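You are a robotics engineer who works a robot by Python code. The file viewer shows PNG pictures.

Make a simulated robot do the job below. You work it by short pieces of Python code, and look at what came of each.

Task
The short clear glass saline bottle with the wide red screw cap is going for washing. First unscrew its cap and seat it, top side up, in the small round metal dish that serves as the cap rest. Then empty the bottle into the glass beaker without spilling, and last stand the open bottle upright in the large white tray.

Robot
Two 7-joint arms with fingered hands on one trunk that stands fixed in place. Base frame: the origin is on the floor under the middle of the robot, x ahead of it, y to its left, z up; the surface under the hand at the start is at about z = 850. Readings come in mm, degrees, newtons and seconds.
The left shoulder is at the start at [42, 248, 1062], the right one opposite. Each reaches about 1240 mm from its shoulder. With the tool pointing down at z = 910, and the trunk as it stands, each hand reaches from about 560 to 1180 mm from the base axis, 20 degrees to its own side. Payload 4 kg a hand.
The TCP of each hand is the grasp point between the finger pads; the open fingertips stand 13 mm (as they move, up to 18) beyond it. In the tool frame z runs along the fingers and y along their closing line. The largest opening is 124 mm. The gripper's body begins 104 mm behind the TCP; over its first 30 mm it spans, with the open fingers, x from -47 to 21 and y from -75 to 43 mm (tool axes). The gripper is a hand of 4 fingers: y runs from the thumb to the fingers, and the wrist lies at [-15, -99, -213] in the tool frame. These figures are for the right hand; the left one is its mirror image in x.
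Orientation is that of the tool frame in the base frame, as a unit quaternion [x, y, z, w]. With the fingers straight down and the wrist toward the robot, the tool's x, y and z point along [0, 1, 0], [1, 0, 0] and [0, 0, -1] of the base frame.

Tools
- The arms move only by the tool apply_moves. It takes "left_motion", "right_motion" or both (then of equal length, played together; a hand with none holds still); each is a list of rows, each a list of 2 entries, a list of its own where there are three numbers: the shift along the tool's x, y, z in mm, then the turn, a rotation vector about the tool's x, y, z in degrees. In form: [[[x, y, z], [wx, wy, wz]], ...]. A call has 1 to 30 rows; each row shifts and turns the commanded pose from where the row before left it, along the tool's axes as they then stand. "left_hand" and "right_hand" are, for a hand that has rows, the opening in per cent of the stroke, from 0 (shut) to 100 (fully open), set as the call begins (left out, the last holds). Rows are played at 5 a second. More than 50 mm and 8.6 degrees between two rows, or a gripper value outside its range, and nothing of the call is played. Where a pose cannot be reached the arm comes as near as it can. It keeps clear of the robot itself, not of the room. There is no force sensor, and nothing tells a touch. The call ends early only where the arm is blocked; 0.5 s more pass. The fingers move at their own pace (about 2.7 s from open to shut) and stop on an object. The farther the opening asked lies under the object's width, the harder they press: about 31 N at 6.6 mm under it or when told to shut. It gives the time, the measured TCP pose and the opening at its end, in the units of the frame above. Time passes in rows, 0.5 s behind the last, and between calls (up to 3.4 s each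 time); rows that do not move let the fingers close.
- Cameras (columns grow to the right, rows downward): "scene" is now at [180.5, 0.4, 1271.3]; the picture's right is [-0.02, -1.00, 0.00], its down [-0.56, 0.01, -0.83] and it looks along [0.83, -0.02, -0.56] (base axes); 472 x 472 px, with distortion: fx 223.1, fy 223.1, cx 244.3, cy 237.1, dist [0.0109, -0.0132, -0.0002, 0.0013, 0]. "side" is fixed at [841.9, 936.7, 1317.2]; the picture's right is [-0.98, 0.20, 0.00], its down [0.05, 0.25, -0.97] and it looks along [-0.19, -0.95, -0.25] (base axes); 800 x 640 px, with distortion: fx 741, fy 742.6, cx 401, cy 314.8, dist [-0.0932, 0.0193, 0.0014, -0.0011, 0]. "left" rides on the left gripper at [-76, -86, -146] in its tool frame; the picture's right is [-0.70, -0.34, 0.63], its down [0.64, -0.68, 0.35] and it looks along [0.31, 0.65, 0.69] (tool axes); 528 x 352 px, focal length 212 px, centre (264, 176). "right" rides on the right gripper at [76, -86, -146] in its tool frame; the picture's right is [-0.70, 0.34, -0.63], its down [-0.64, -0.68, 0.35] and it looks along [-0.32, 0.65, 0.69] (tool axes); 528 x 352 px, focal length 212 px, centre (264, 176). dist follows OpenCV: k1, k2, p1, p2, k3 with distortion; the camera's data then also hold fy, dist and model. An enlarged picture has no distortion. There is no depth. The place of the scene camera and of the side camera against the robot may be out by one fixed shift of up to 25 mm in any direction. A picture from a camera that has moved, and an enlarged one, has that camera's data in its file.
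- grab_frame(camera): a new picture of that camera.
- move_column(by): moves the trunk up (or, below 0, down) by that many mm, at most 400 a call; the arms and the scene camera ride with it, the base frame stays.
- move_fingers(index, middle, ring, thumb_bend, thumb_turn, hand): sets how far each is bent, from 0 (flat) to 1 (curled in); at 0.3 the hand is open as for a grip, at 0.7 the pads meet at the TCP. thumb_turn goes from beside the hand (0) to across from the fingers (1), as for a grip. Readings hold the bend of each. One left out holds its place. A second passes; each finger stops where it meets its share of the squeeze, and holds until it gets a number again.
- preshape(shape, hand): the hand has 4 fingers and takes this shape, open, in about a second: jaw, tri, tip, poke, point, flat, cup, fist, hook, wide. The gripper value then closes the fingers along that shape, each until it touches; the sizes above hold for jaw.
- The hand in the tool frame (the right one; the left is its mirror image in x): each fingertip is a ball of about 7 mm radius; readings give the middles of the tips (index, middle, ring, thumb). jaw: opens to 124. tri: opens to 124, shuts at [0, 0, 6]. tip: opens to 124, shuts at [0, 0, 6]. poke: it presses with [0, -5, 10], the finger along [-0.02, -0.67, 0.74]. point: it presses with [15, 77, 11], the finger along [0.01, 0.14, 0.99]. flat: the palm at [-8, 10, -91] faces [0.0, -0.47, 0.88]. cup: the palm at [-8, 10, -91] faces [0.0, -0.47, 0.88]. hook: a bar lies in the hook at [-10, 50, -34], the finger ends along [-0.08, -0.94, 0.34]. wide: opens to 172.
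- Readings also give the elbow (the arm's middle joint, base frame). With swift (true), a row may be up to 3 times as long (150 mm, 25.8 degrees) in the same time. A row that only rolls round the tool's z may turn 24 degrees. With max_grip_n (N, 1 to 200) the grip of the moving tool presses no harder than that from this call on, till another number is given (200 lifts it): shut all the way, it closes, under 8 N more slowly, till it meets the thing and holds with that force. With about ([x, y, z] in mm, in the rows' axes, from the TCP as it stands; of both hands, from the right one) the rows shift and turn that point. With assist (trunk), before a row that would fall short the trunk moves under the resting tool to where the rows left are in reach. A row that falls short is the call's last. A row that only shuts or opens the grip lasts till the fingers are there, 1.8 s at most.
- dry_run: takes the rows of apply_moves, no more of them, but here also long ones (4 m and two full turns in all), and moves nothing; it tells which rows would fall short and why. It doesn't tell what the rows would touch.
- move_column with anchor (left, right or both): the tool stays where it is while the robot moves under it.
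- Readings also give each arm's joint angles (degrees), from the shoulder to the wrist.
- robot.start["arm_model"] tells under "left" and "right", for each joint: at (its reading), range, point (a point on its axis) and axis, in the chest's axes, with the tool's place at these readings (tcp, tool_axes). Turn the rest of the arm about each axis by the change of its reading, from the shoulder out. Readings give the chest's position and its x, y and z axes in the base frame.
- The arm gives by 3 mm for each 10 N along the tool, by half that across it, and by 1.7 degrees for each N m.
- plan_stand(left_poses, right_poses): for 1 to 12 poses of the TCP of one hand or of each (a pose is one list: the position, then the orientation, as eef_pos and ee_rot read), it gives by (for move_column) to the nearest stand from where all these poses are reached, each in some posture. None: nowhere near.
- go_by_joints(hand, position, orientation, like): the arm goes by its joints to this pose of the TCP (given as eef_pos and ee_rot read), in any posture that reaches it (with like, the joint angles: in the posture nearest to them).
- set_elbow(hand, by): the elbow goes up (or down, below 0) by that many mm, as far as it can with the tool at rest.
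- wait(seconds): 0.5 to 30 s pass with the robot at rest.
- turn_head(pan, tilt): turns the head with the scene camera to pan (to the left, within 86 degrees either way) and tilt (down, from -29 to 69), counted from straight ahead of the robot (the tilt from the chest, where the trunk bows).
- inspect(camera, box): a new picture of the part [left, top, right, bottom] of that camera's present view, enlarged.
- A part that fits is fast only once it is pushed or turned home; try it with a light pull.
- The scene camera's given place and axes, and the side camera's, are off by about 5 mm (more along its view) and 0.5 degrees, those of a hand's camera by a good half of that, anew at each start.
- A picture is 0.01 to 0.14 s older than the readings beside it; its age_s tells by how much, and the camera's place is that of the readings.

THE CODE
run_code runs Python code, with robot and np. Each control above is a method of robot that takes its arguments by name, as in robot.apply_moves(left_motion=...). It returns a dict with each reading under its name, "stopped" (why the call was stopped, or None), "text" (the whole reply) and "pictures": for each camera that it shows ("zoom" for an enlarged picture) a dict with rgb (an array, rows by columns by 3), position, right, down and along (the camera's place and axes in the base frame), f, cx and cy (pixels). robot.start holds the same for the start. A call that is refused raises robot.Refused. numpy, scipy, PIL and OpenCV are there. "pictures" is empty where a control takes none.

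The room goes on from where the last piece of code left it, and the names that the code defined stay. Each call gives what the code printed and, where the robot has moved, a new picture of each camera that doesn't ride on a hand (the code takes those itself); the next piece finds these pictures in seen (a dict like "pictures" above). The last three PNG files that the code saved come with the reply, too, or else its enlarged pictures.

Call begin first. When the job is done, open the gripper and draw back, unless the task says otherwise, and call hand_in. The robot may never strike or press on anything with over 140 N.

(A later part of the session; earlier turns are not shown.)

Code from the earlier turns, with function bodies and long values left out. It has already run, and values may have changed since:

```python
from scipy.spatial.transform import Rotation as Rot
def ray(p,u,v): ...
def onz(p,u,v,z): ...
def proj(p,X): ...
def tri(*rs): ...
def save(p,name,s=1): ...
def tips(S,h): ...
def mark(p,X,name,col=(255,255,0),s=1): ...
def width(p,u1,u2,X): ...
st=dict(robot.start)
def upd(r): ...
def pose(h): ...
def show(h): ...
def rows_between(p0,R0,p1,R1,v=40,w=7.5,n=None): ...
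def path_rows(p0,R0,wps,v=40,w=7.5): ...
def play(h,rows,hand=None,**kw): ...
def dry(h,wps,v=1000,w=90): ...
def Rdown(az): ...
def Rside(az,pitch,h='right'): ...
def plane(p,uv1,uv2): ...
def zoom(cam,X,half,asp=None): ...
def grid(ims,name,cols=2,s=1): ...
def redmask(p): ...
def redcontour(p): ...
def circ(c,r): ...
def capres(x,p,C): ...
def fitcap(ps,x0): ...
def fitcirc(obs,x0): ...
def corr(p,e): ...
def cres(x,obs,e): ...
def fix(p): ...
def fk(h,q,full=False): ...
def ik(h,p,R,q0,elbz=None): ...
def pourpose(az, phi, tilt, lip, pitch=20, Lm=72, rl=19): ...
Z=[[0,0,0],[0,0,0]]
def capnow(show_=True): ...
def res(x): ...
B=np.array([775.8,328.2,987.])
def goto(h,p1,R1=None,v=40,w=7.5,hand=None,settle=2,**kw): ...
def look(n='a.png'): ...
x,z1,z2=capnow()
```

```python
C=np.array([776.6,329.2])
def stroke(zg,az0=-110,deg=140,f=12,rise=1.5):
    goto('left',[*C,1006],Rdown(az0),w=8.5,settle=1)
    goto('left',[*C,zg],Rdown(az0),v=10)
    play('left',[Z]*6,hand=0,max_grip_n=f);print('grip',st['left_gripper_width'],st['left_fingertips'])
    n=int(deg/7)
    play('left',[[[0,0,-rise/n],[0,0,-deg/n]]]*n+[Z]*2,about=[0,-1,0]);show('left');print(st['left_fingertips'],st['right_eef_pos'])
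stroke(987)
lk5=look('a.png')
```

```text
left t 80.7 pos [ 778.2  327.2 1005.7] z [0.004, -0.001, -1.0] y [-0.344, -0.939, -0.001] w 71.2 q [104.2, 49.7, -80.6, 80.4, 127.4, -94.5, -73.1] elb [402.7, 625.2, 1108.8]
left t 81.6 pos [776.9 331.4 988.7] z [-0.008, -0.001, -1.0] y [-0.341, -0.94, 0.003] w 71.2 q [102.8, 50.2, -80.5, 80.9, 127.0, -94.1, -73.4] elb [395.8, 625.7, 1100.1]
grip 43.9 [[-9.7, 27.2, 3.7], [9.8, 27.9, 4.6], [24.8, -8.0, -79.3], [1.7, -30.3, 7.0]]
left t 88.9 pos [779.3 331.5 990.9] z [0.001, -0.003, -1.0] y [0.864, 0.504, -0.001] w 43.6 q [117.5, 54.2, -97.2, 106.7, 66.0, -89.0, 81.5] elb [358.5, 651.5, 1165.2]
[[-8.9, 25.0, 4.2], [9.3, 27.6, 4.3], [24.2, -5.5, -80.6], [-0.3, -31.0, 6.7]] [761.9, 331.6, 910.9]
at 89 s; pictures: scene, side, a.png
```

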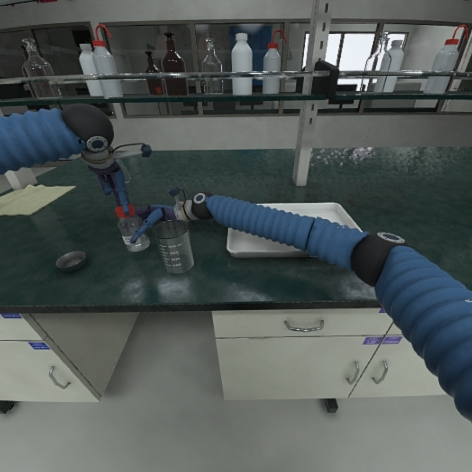

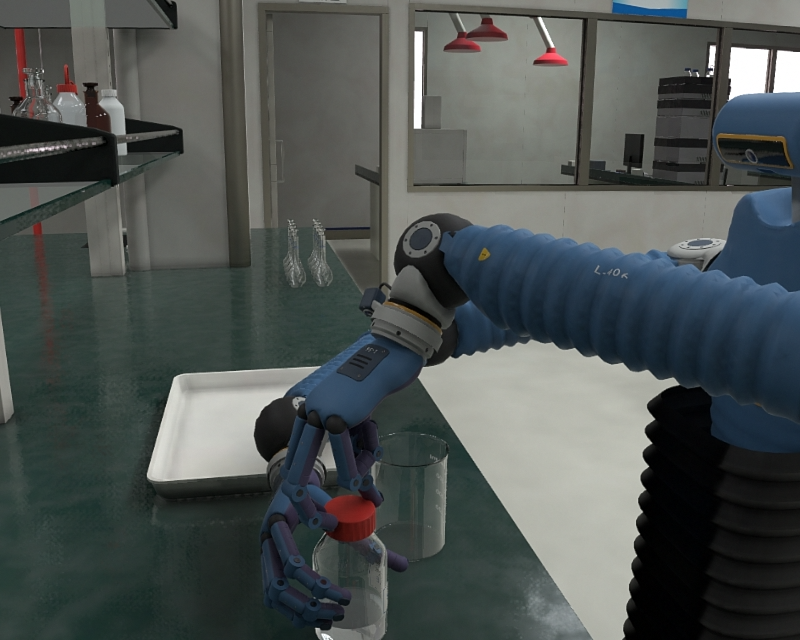

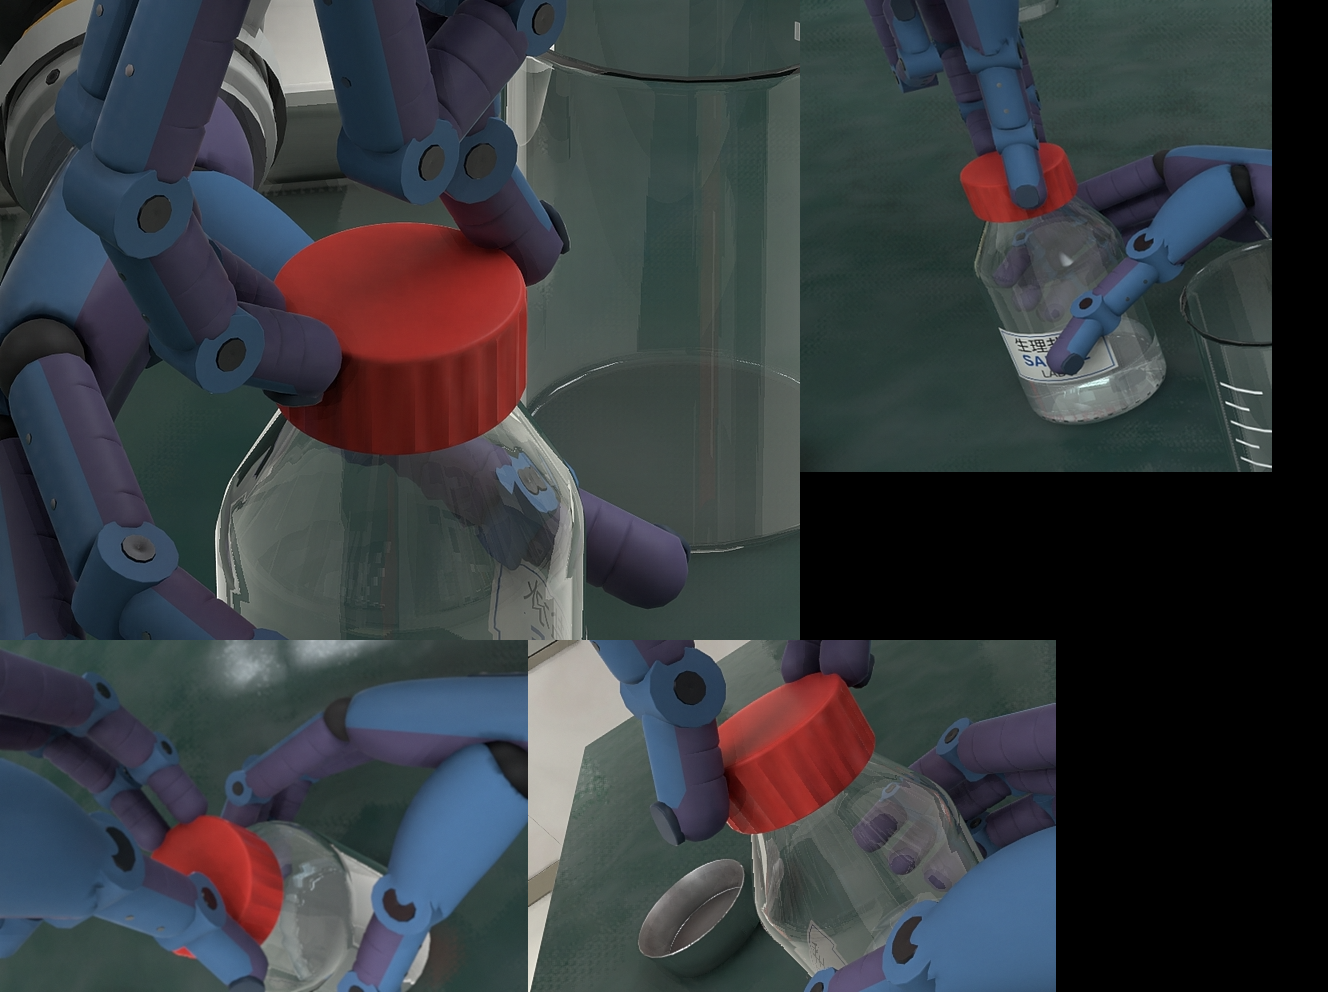

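```python
play('left',[[[0,0,-1],[0,0,0]]]*3+[Z]*2);show('left');show('right')
lk6=look('a.png')
```

```text
left t 90.0 pos [778.3 331.5 992.2] z [-0.001, -0.002, -1.0] y [0.864, 0.504, -0.002] w 42.3 q [117.5, 54.1, -97.7, 106.7, 66.0, -88.8, 81.6] elb [359.9, 650.2, 1169.4]
right t 90.0 pos [762.4 331.4 911. ] z [-0.606, 0.717, -0.344] y [0.763, 0.646, 0.003] w 79.8 q [87.4, 9.3, -82.7, 71.5, 136.4, -34.4, 14.8] elb [551.8, -295.3, 970.0]
at 90 s; pictures: scene, side, a.png
```

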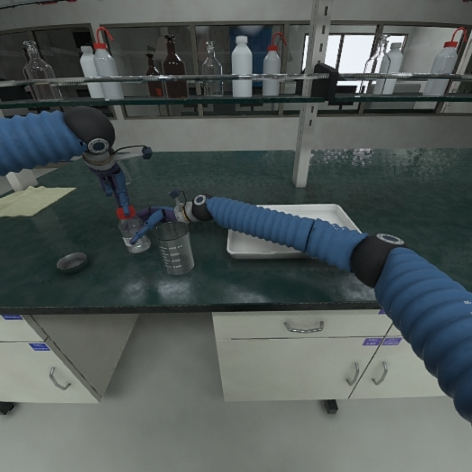

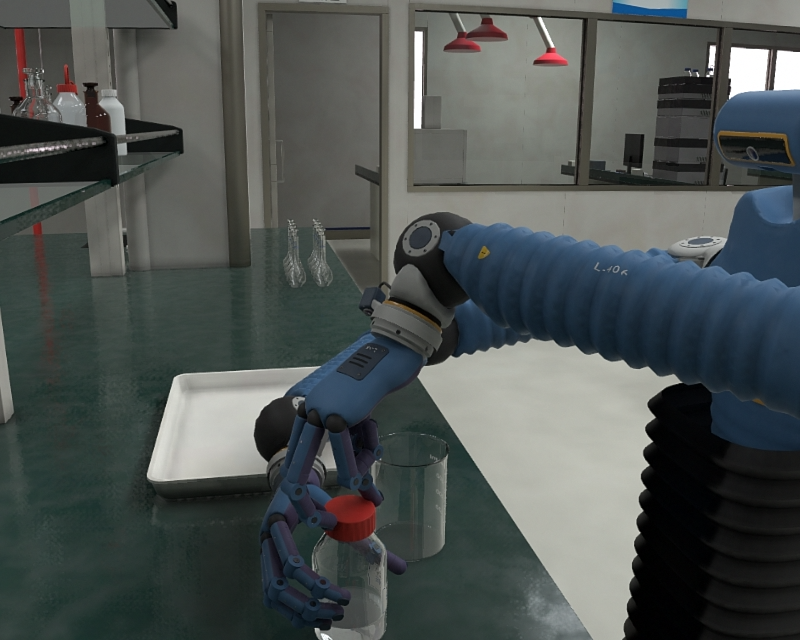

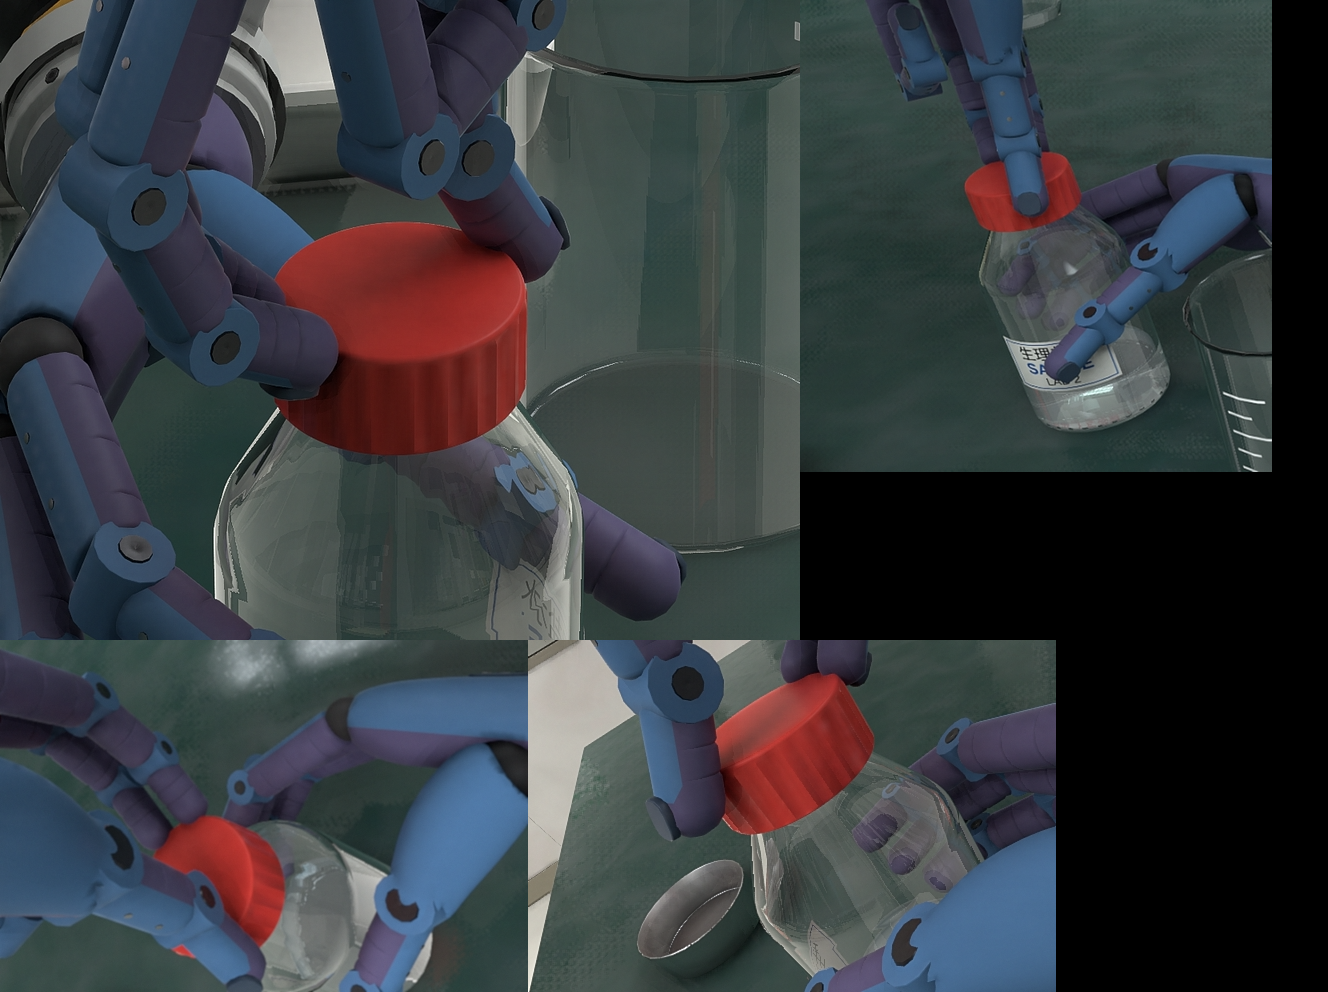

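```python
play('left',[[[0,0,1.5],[0,0,0]]]*2+[Z]);play('left',[Z]*4,hand=58)
CMD={h:list(pose(h)) for h in('left','right')}
def play(h,rows,hand=None,blend=0.0,**kw):
    r=None
    for i in range(0,len(rows),30):
        k={h+'_motion':rows[i:i+30]}
        if hand is not None and i==0:k[h+'_hand']=hand
        r=upd(robot.apply_moves(**k,**kw))
        if r.get('stopped'):
            CMD[h]=list(pose(h));print(r['text'][-400:]);return r
        p,R=CMD[h];ab=np.array(kw.get('about',[0,0,0]),float)
        for s,w in rows[i:i+30]:
            A=p+R.apply(ab)+R.apply(s);R=R*Rot.from_rotvec(np.radians(w));p=A-R.apply(ab)
        CMD[h]=[p,R]
    if blend:
        p,R=CMD[h];pm,Rm_=pose(h)
        if np.linalg.norm(pm-p)>6: print('DEVIATION',pm-p)
        CMD[h]=[p+blend*(pm-p),R*Rot.from_rotvec(blend*(R.inv()*Rm_).as_rotvec())]
    return r
def goto(h,p1,R1=None,v=40,w=7.5,hand=None,settle=2,blend=.35,**kw):
    p0,R0=CMD[h]
    if R1 is None:R1=R0
    r=play(h,path_rows(p0,R0,[(p1,R1)],v,w)+[Z]*settle,hand,blend=blend,**kw);show(h);return r
goto('left',[*C,1008],Rdown(30),v=10,blend=.5)
x,z1,z2=capnow();print(x)
C=np.array([777.2,330.0])
def stroke(zg,az0=-110,deg=140,f=12,rise=1.2):
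    goto('left',[*C,1008],Rdown(az0),w=8.5)
    goto('left',[*C,zg],Rdown(az0),v=10)
    play('left',[Z]*6,hand=0,max_grip_n=f);print('grip',st['left_gripper_width'],st['left_fingertips'])
    n=int(deg/7)
    play('left',[[[0,0,-rise/n],[0,0,-deg/n]]]*n+[Z]*2,about=[0,-1,0]);show('left');print(st['left_fingertips'],st['right_eef_pos'])
stroke(987)
lk7=look('a.png')
```

```text
left t 93.6 pos [ 776.2  329.  1008.8] z [-0.003, -0.001, -1.0] y [0.865, 0.502, -0.003] w 71.3 q [118.2, 53.9, -96.7, 106.7, 66.7, -90.1, 81.0] elb [357.7, 645.6, 1176.0]
[779.3 330.7 989.7]
left t 97.9 pos [ 776.3  330.2 1008.4] z [-0.003, 0.005, -1.0] y [-0.341, -0.94, -0.003] w 71.3 q [103.3, 49.9, -80.0, 80.6, 126.9, -94.9, -72.6] elb [398.7, 620.2, 1113.4]
left t 99.1 pos [777.1 329.9 986.3] z [-0.003, 0.005, -1.0] y [-0.341, -0.94, -0.003] w 71.3 q [102.8, 50.2, -79.7, 81.4, 126.3, -94.2, -72.7] elb [400.1, 627.1, 1094.7]
grip 44.1 [[-9.3, 23.1, 4.7], [9.5, 25.2, 3.9], [23.8, -7.3, -78.5], [0.4, -34.8, 5.7]]
left t 106.4 pos [779.1 331.8 990.9] z [0.002, -0.001, -1.0] y [0.867, 0.498, 0.001] w 43.3 q [116.2, 54.3, -95.8, 106.9, 65.2, -89.4, 81.1] elb [359.0, 649.6, 1164.6]
[[-9.3, 23.1, 4.7], [7.8, 25.2, 5.4], [23.8, -5.5, -78.9], [0.0, -33.9, 6.1]] [761.9, 330.8, 909.5]
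at 106 s; pictures: scene, side, a.png
```

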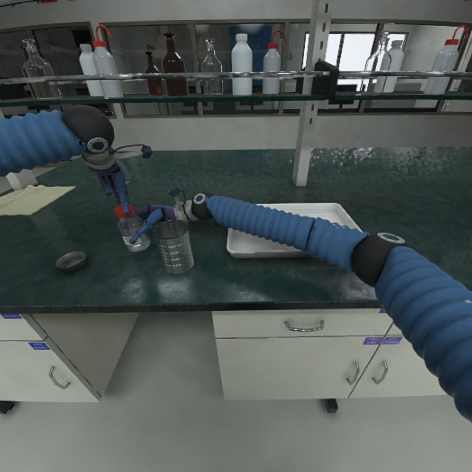

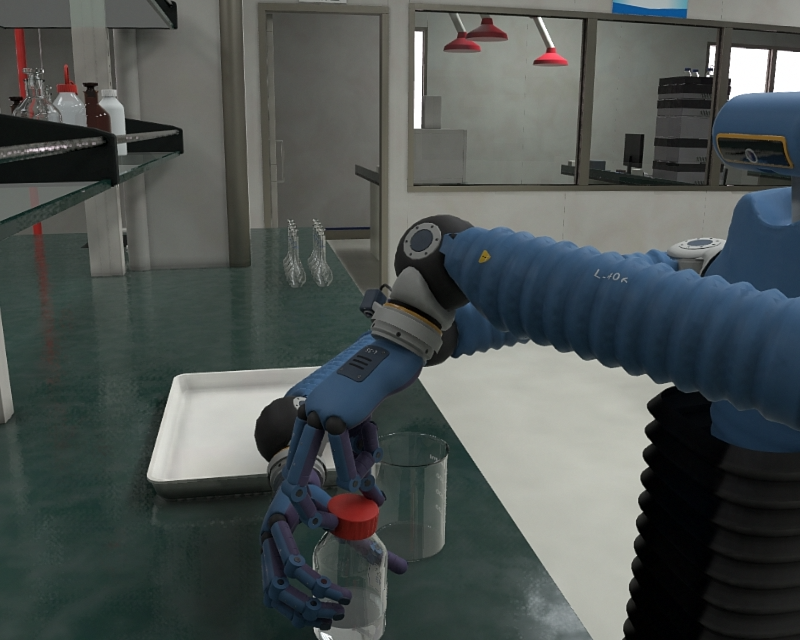

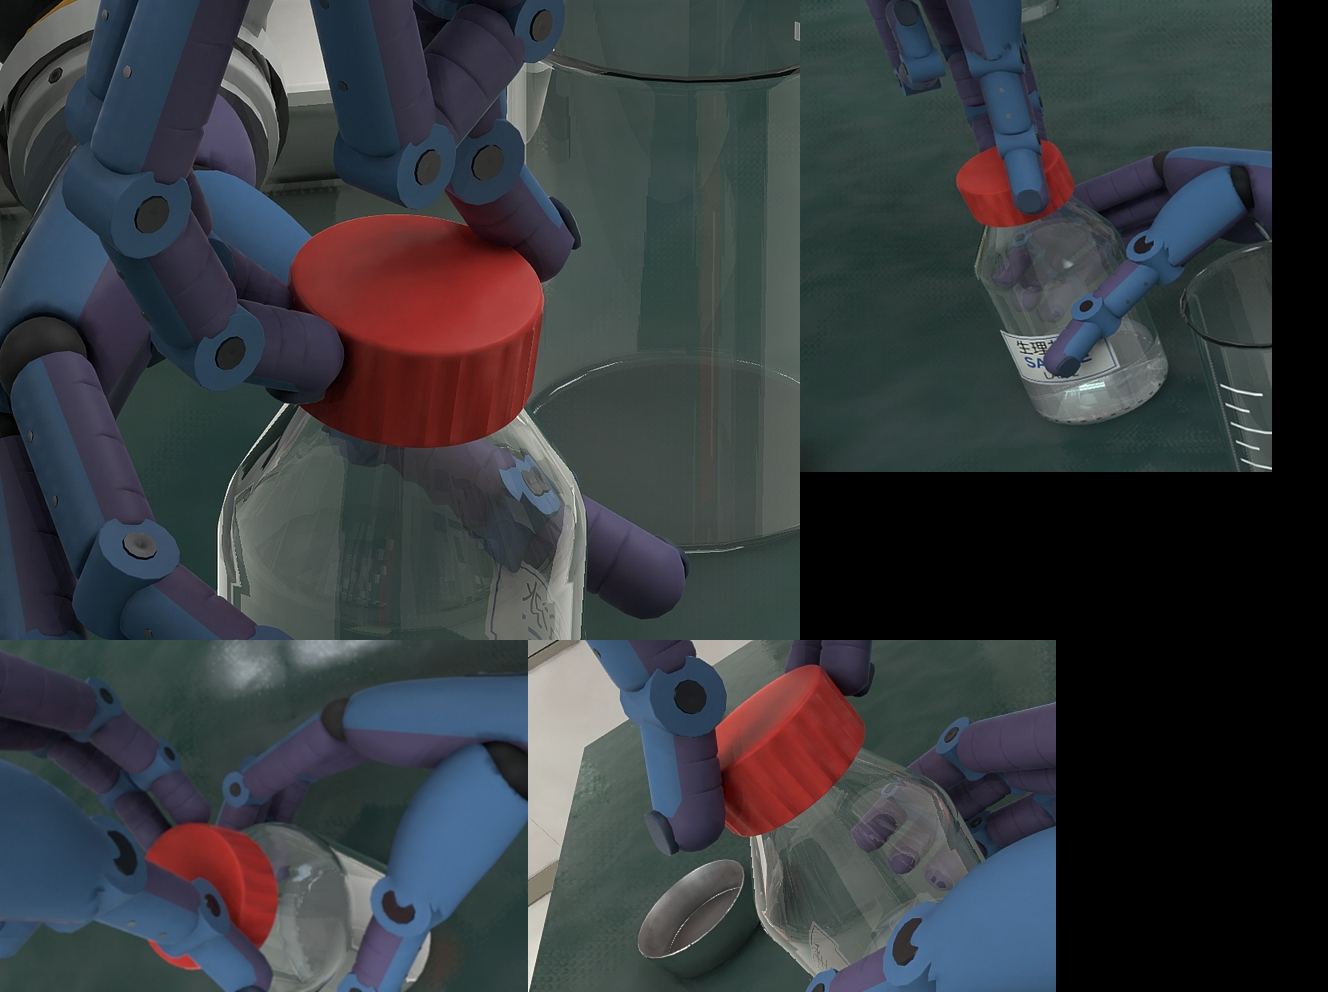

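```python
print(CMD['left'][0])
play('left',[[[0,0,-1.25],[0,0,0]]]*4+[Z]*2);show('left');show('right');print(CMD['left'][0])
lk8=look('a.png')
```

```text
[778.4 331.4 988. ]
left t 107.7 pos [779.2 331.4 993.3] z [0.001, 0.002, -1.0] y [0.866, 0.5, 0.002] w 42.0 q [116.4, 54.3, -95.7, 106.8, 65.2, -89.7, 80.9] elb [359.2, 648.4, 1163.1]
right t 107.7 pos [762.4 330.4 909.5] z [-0.603, 0.72, -0.343] y [0.766, 0.643, 0.002] w 79.3 q [87.7, 9.4, -82.6, 71.8, 136.2, -34.2, 15.1] elb [550.2, -300.1, 970.7]
[778.4 331.4 993. ]
at 108 s; pictures: scene, side, a.png
```

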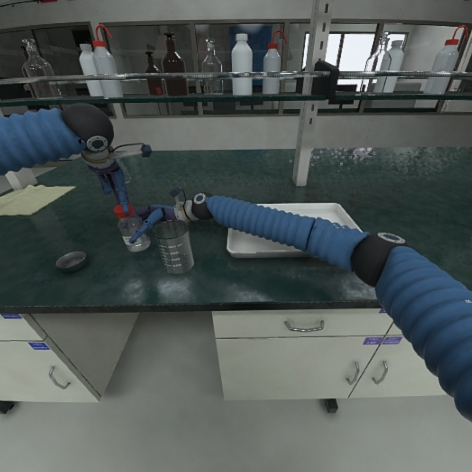

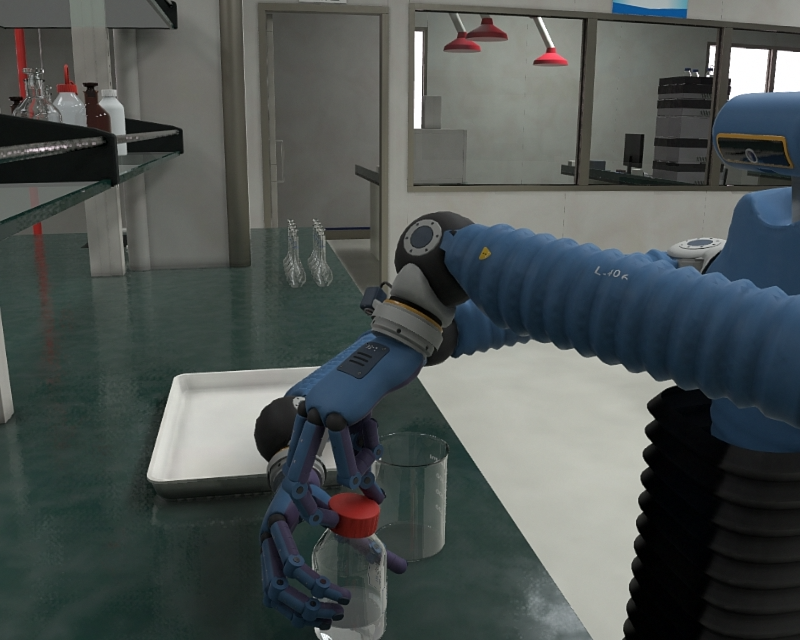

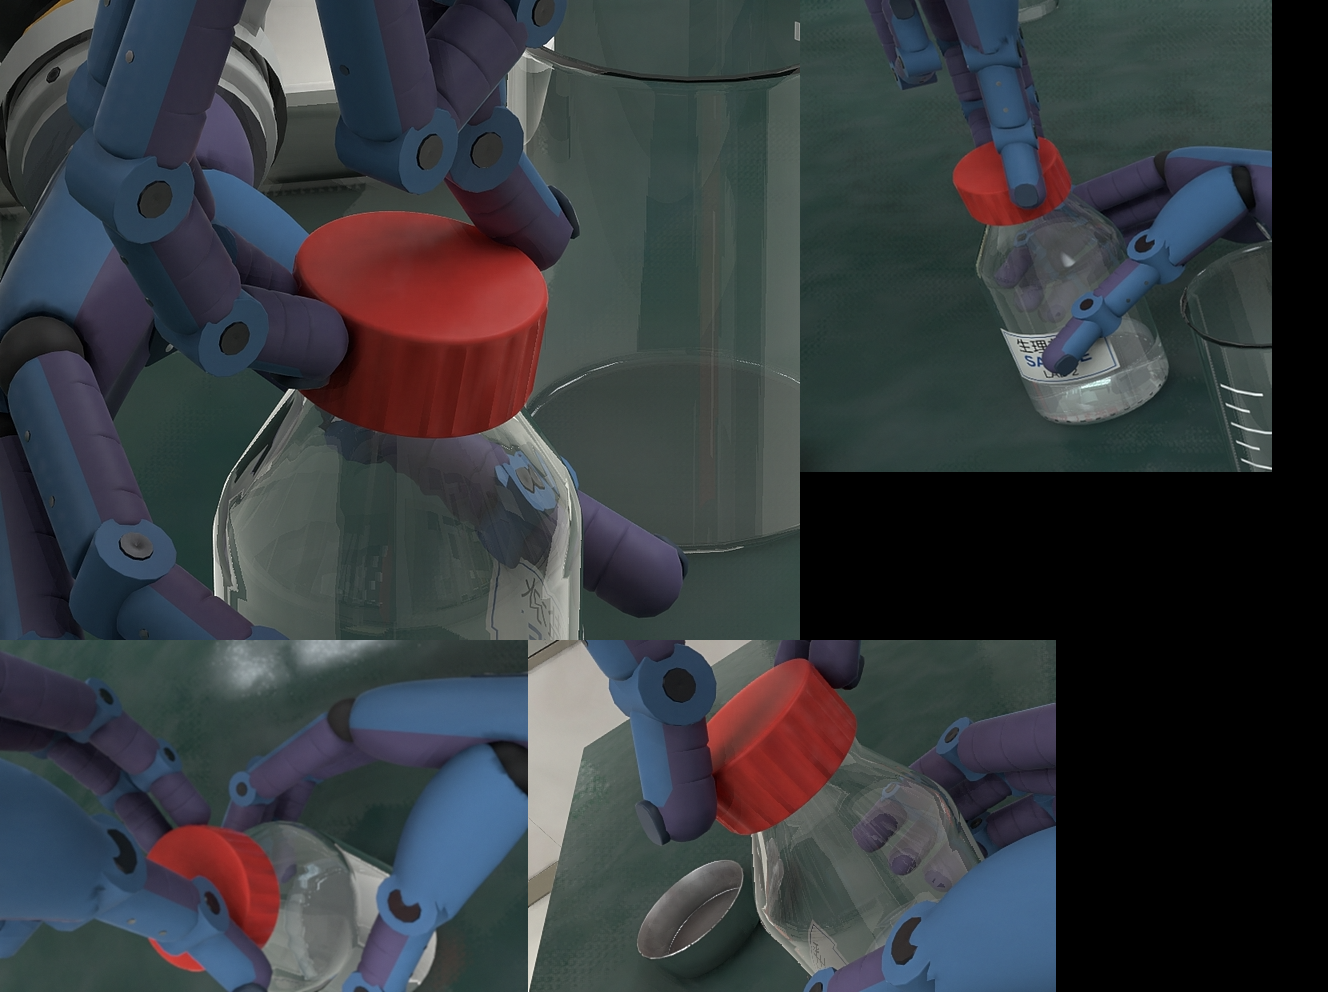

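```python
play('left',[[[0,0,1.25],[0,0,0]]]*3+[Z]);play('left',[Z]*4,hand=58)
goto('left',[*C,1025],Rdown(30),v=15)
goto('left',[*C,1025],Rdown(-10),v=15)
x,z1,z2=capnow();print(x)
lk9=look('a.png')
z3=robot.inspect(camera='side',box=[230,370,455,550])['pictures']['zoom'];save(z3,'b.png')
```

```text
left t 112.3 pos [ 776.9  330.3 1026.8] z [-0.002, 0.004, -1.0] y [0.868, 0.496, -0.0] w 70.4 q [118.2, 53.8, -94.6, 105.9, 67.2, -91.5, 79.3] elb [357.7, 643.0, 1175.4]
left t 114.1 pos [ 777.5  330.4 1026.2] z [0.005, -0.006, -1.0] y [0.985, -0.173, 0.006] w 70.4 q [115.9, 59.4, -91.3, 105.1, 79.1, -70.4, 38.6] elb [322.2, 678.9, 1147.6]
[778.2 331.2 990.3]
at 114 s; pictures: scene, side, a.png, b.png
```

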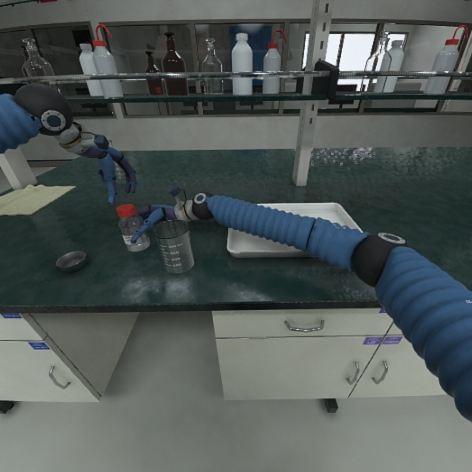

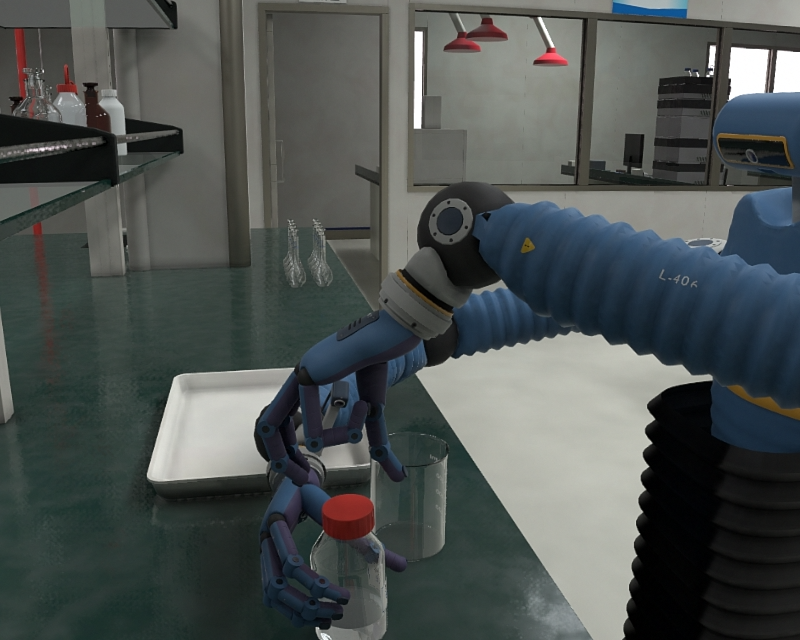

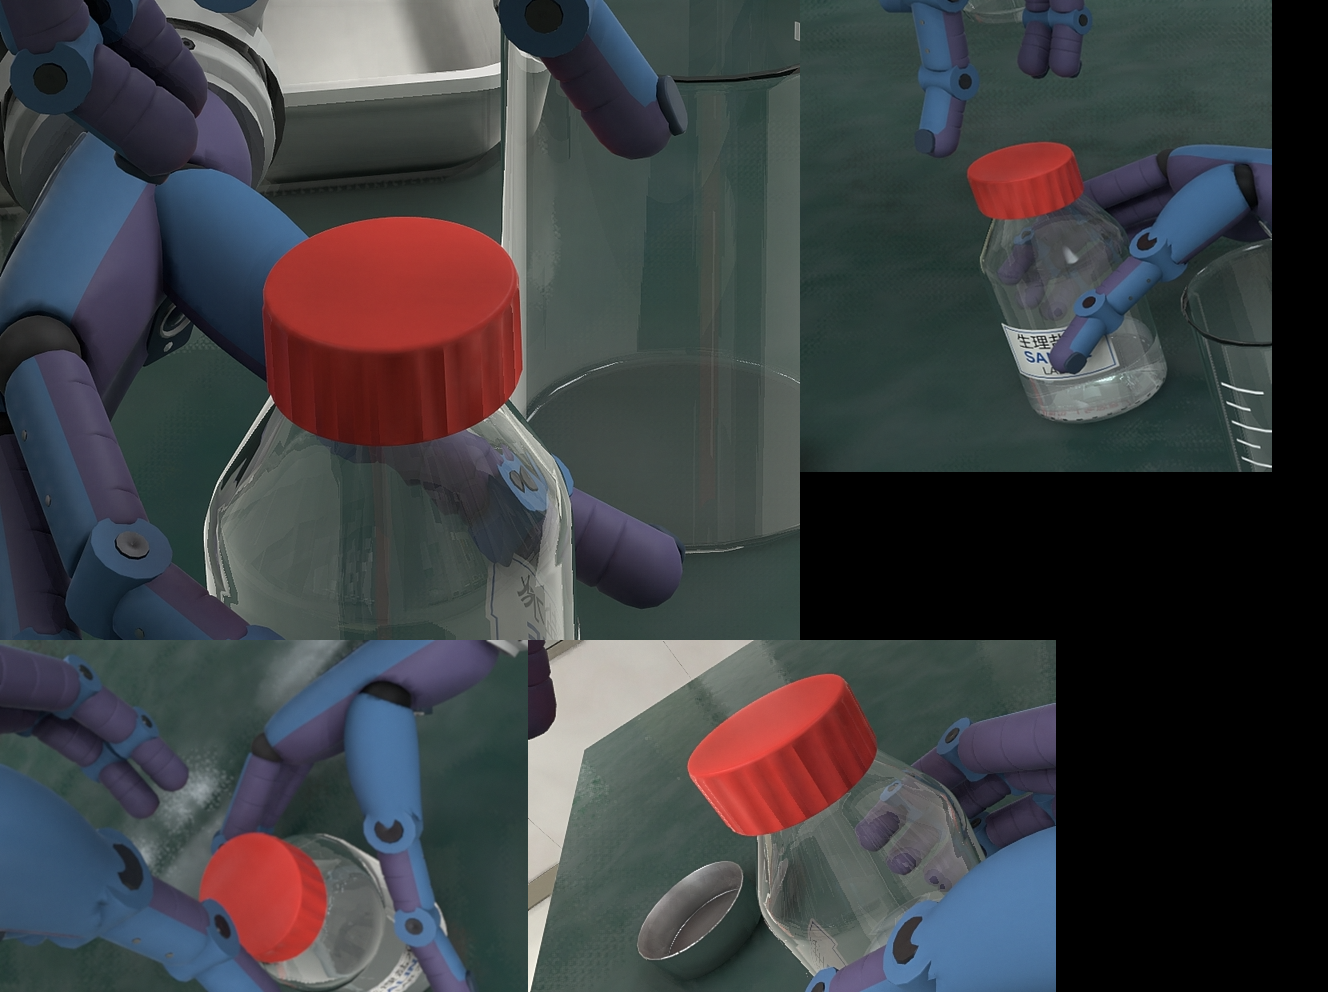

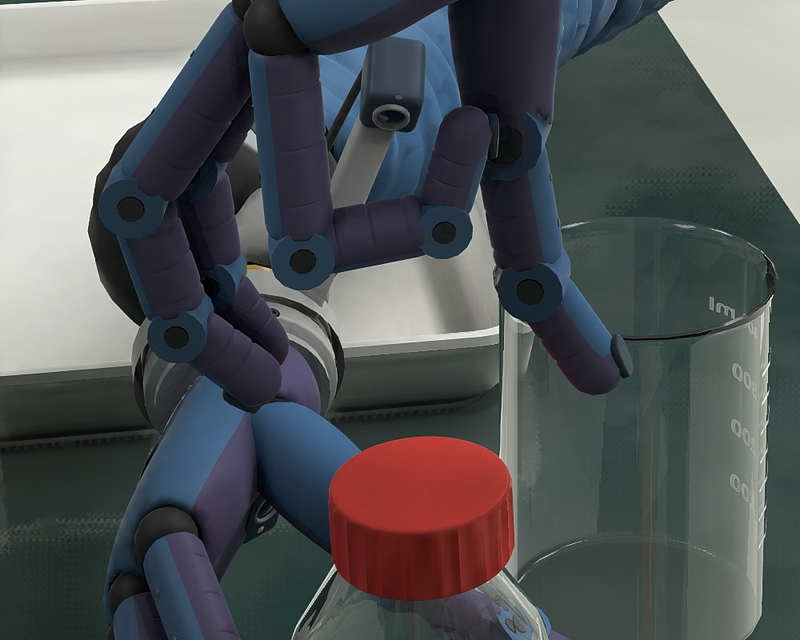

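```python
C=np.array([778.0,330.6])
stroke(988,f=9,rise=1.6)
lk10=look('a.png')
play('left',[Z]*4,hand=58)
goto('left',[*C,1020],Rdown(30),v=15)
goto('left',[*C,1025],Rdown(-10),v=15)
x,z1,z2=capnow();print(x)
lk11=look('b.png')
```

```text
left t 117.2 pos [ 778.1  329.1 1007.1] z [0.006, -0.003, -1.0] y [-0.344, -0.939, 0.001] w 70.4 q [103.6, 49.9, -79.1, 80.6, 126.9, -95.1, -72.6] elb [401.7, 623.1, 1105.4]
left t 118.0 pos [779.1 329.5 988.7] z [0.006, -0.003, -1.0] y [-0.343, -0.939, 0.001] w 70.4 q [102.1, 50.2, -79.0, 81.2, 126.1, -94.1, -73.1] elb [401.9, 626.3, 1094.9]
grip 41.8 [[-9.1, 28.3, 4.1], [9.4, 29.5, 5.5], [24.1, -7.9, -77.9], [-0.5, -28.6, 6.9]]
left t 125.3 pos [780.  331.3 991.6] z [0.002, -0.001, -1.0] y [0.867, 0.498, 0.001] w 40.6 q [116.5, 54.3, -95.8, 106.7, 65.4, -89.5, 80.9] elb [360.6, 650.8, 1160.4]
[[-8.7, 27.4, 5.0], [8.6, 28.0, 5.4], [23.8, -5.6, -80.1], [-0.5, -28.6, 6.9]] [762.3, 331.9, 911.3]
left t 128.6 pos [ 776.9  331.2 1021.1] z [0.002, -0.001, -1.0] y [0.866, 0.5, 0.001] w 71.8 q [118.1, 53.9, -95.1, 106.1, 66.9, -91.1, 80.0] elb [359.0, 646.5, 1172.8]
left t 130.4 pos [ 777.2  331.  1025.9] z [-0.005, 0.006, -1.0] y [0.985, -0.17, -0.006] w 72.0 q [115.6, 59.0, -90.7, 104.6, 79.2, -71.6, 38.1] elb [327.8, 673.3, 1146.9]
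[780.1 332.2 986.9]
at 130 s; pictures: scene, side, a.png, b.png
```

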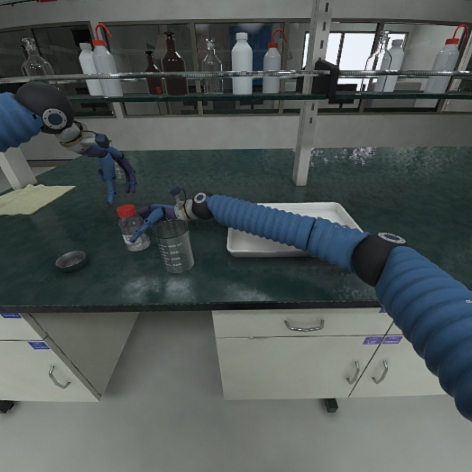

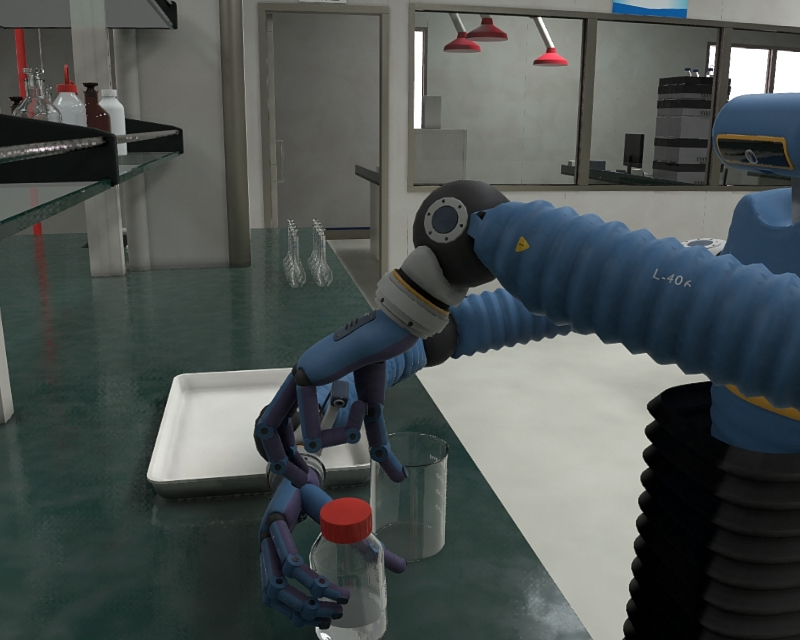

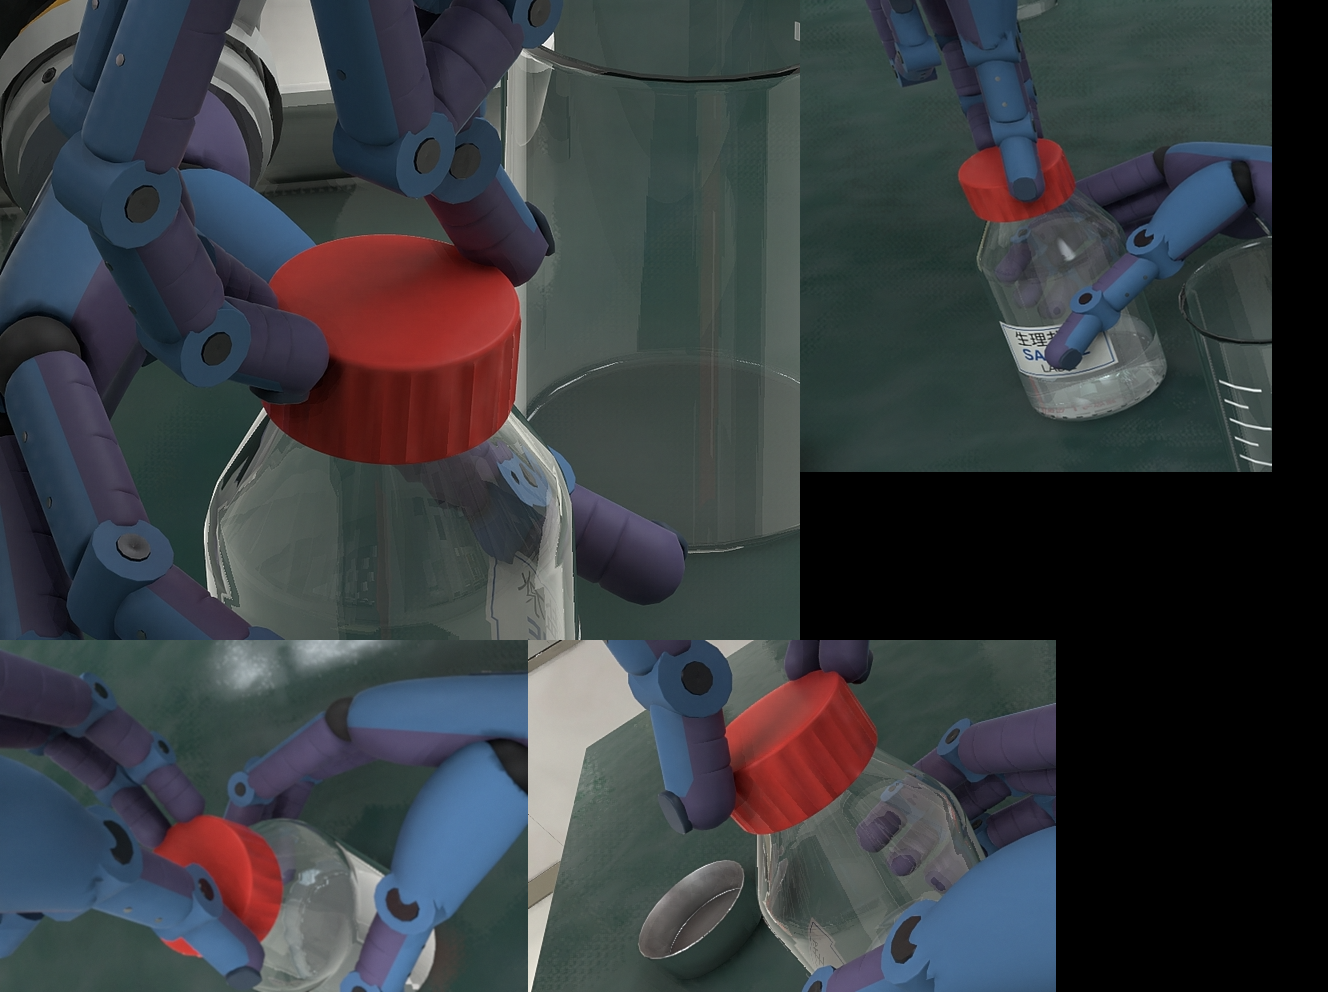

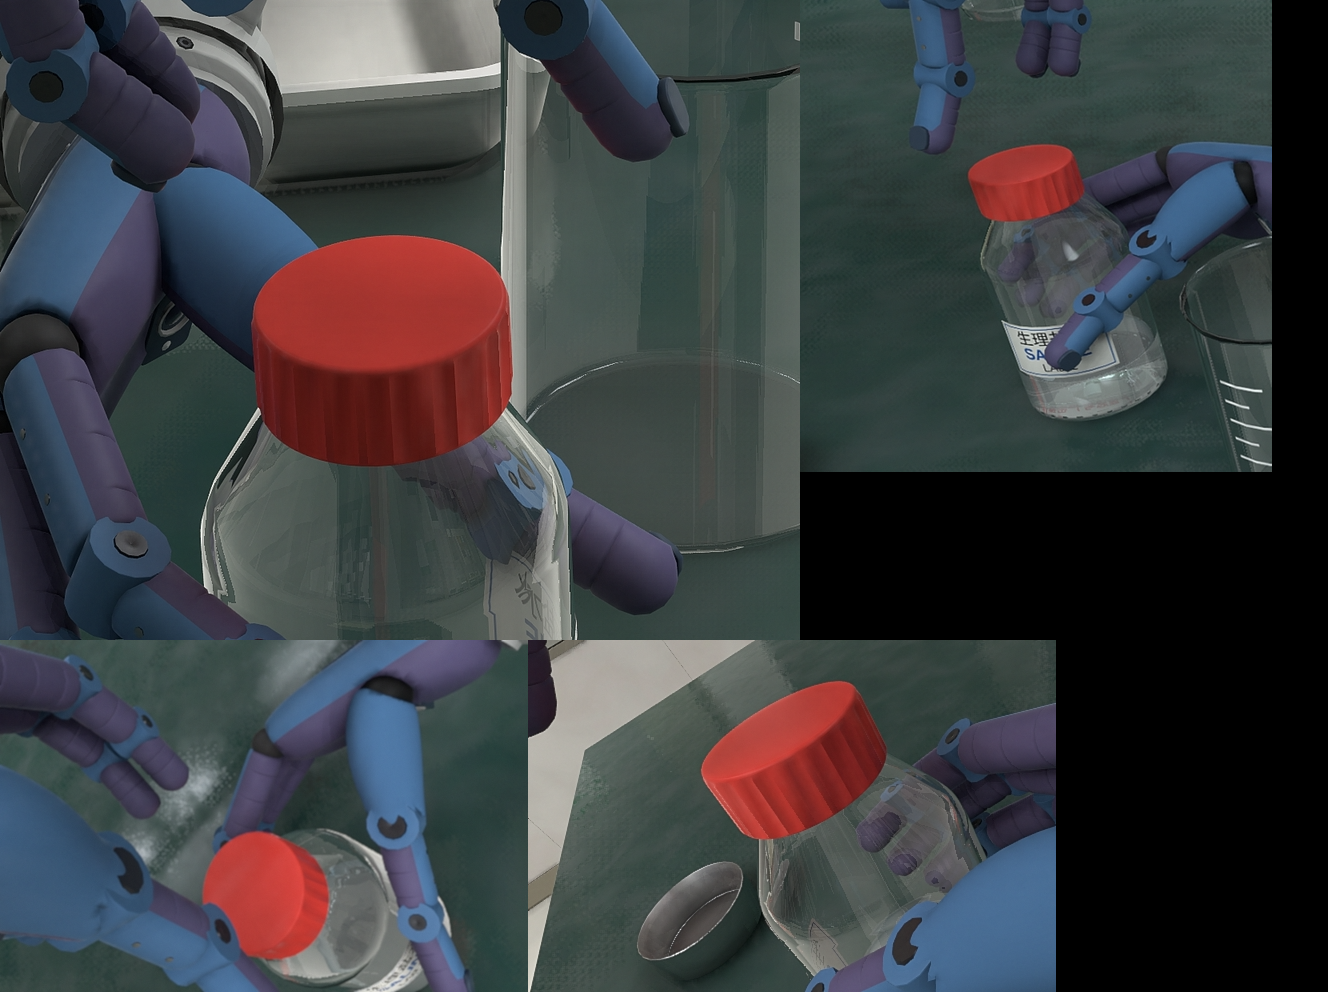

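```python
C=np.array([779.3,331.5])
Rc=Rdown(0)
goto('left',[C[0]+1.5,C[1],1008],Rc,v=15)
goto('left',[C[0]+1.5,C[1],984],Rc,v=10)
play('left',[Z]*8,hand=0,max_grip_n=8);print('grip',st['left_gripper_width'],st['left_fingertips'])
lk12=look('a.png')
play('left',[[[0,0,-2],[0,0,0]]]*4+[Z]*2);show('left');print(st['left_fingertips'])
lk13=look('b.png')
```

```text
left t 131.5 pos [ 780.7  331.9 1008.4] z [0.001, 0.004, -1.0] y [1.0, 0.003, 0.001] w 72.0 q [115.1, 58.3, -92.6, 106.0, 73.1, -73.9, 50.3] elb [333.8, 671.7, 1154.5]
left t 132.6 pos [780.6 330.6 983.6] z [0.001, 0.004, -1.0] y [1.0, 0.003, 0.001] w 72.0 q [113.2, 58.9, -92.9, 107.0, 71.3, -72.6, 51.2] elb [331.9, 669.8, 1139.9]
grip 47.0 [[-9.1, 28.6, 4.8], [8.5, 27.2, 4.1], [24.0, -6.5, -79.4], [0.2, -32.4, 7.0]]
left t 136.5 pos [781.8 331.5 991.8] z [0.003, 0.003, -1.0] y [1.0, 0.003, 0.003] w 47.0 q [113.6, 58.6, -92.4, 106.5, 71.8, -73.1, 50.8] elb [333.1, 672.8, 1139.9]
[[-9.1, 28.6, 4.8], [8.5, 26.3, 5.8], [24.0, -6.5, -79.4], [0.2, -32.4, 7.0]]
at 137 s; pictures: scene, side, a.png, b.png
```

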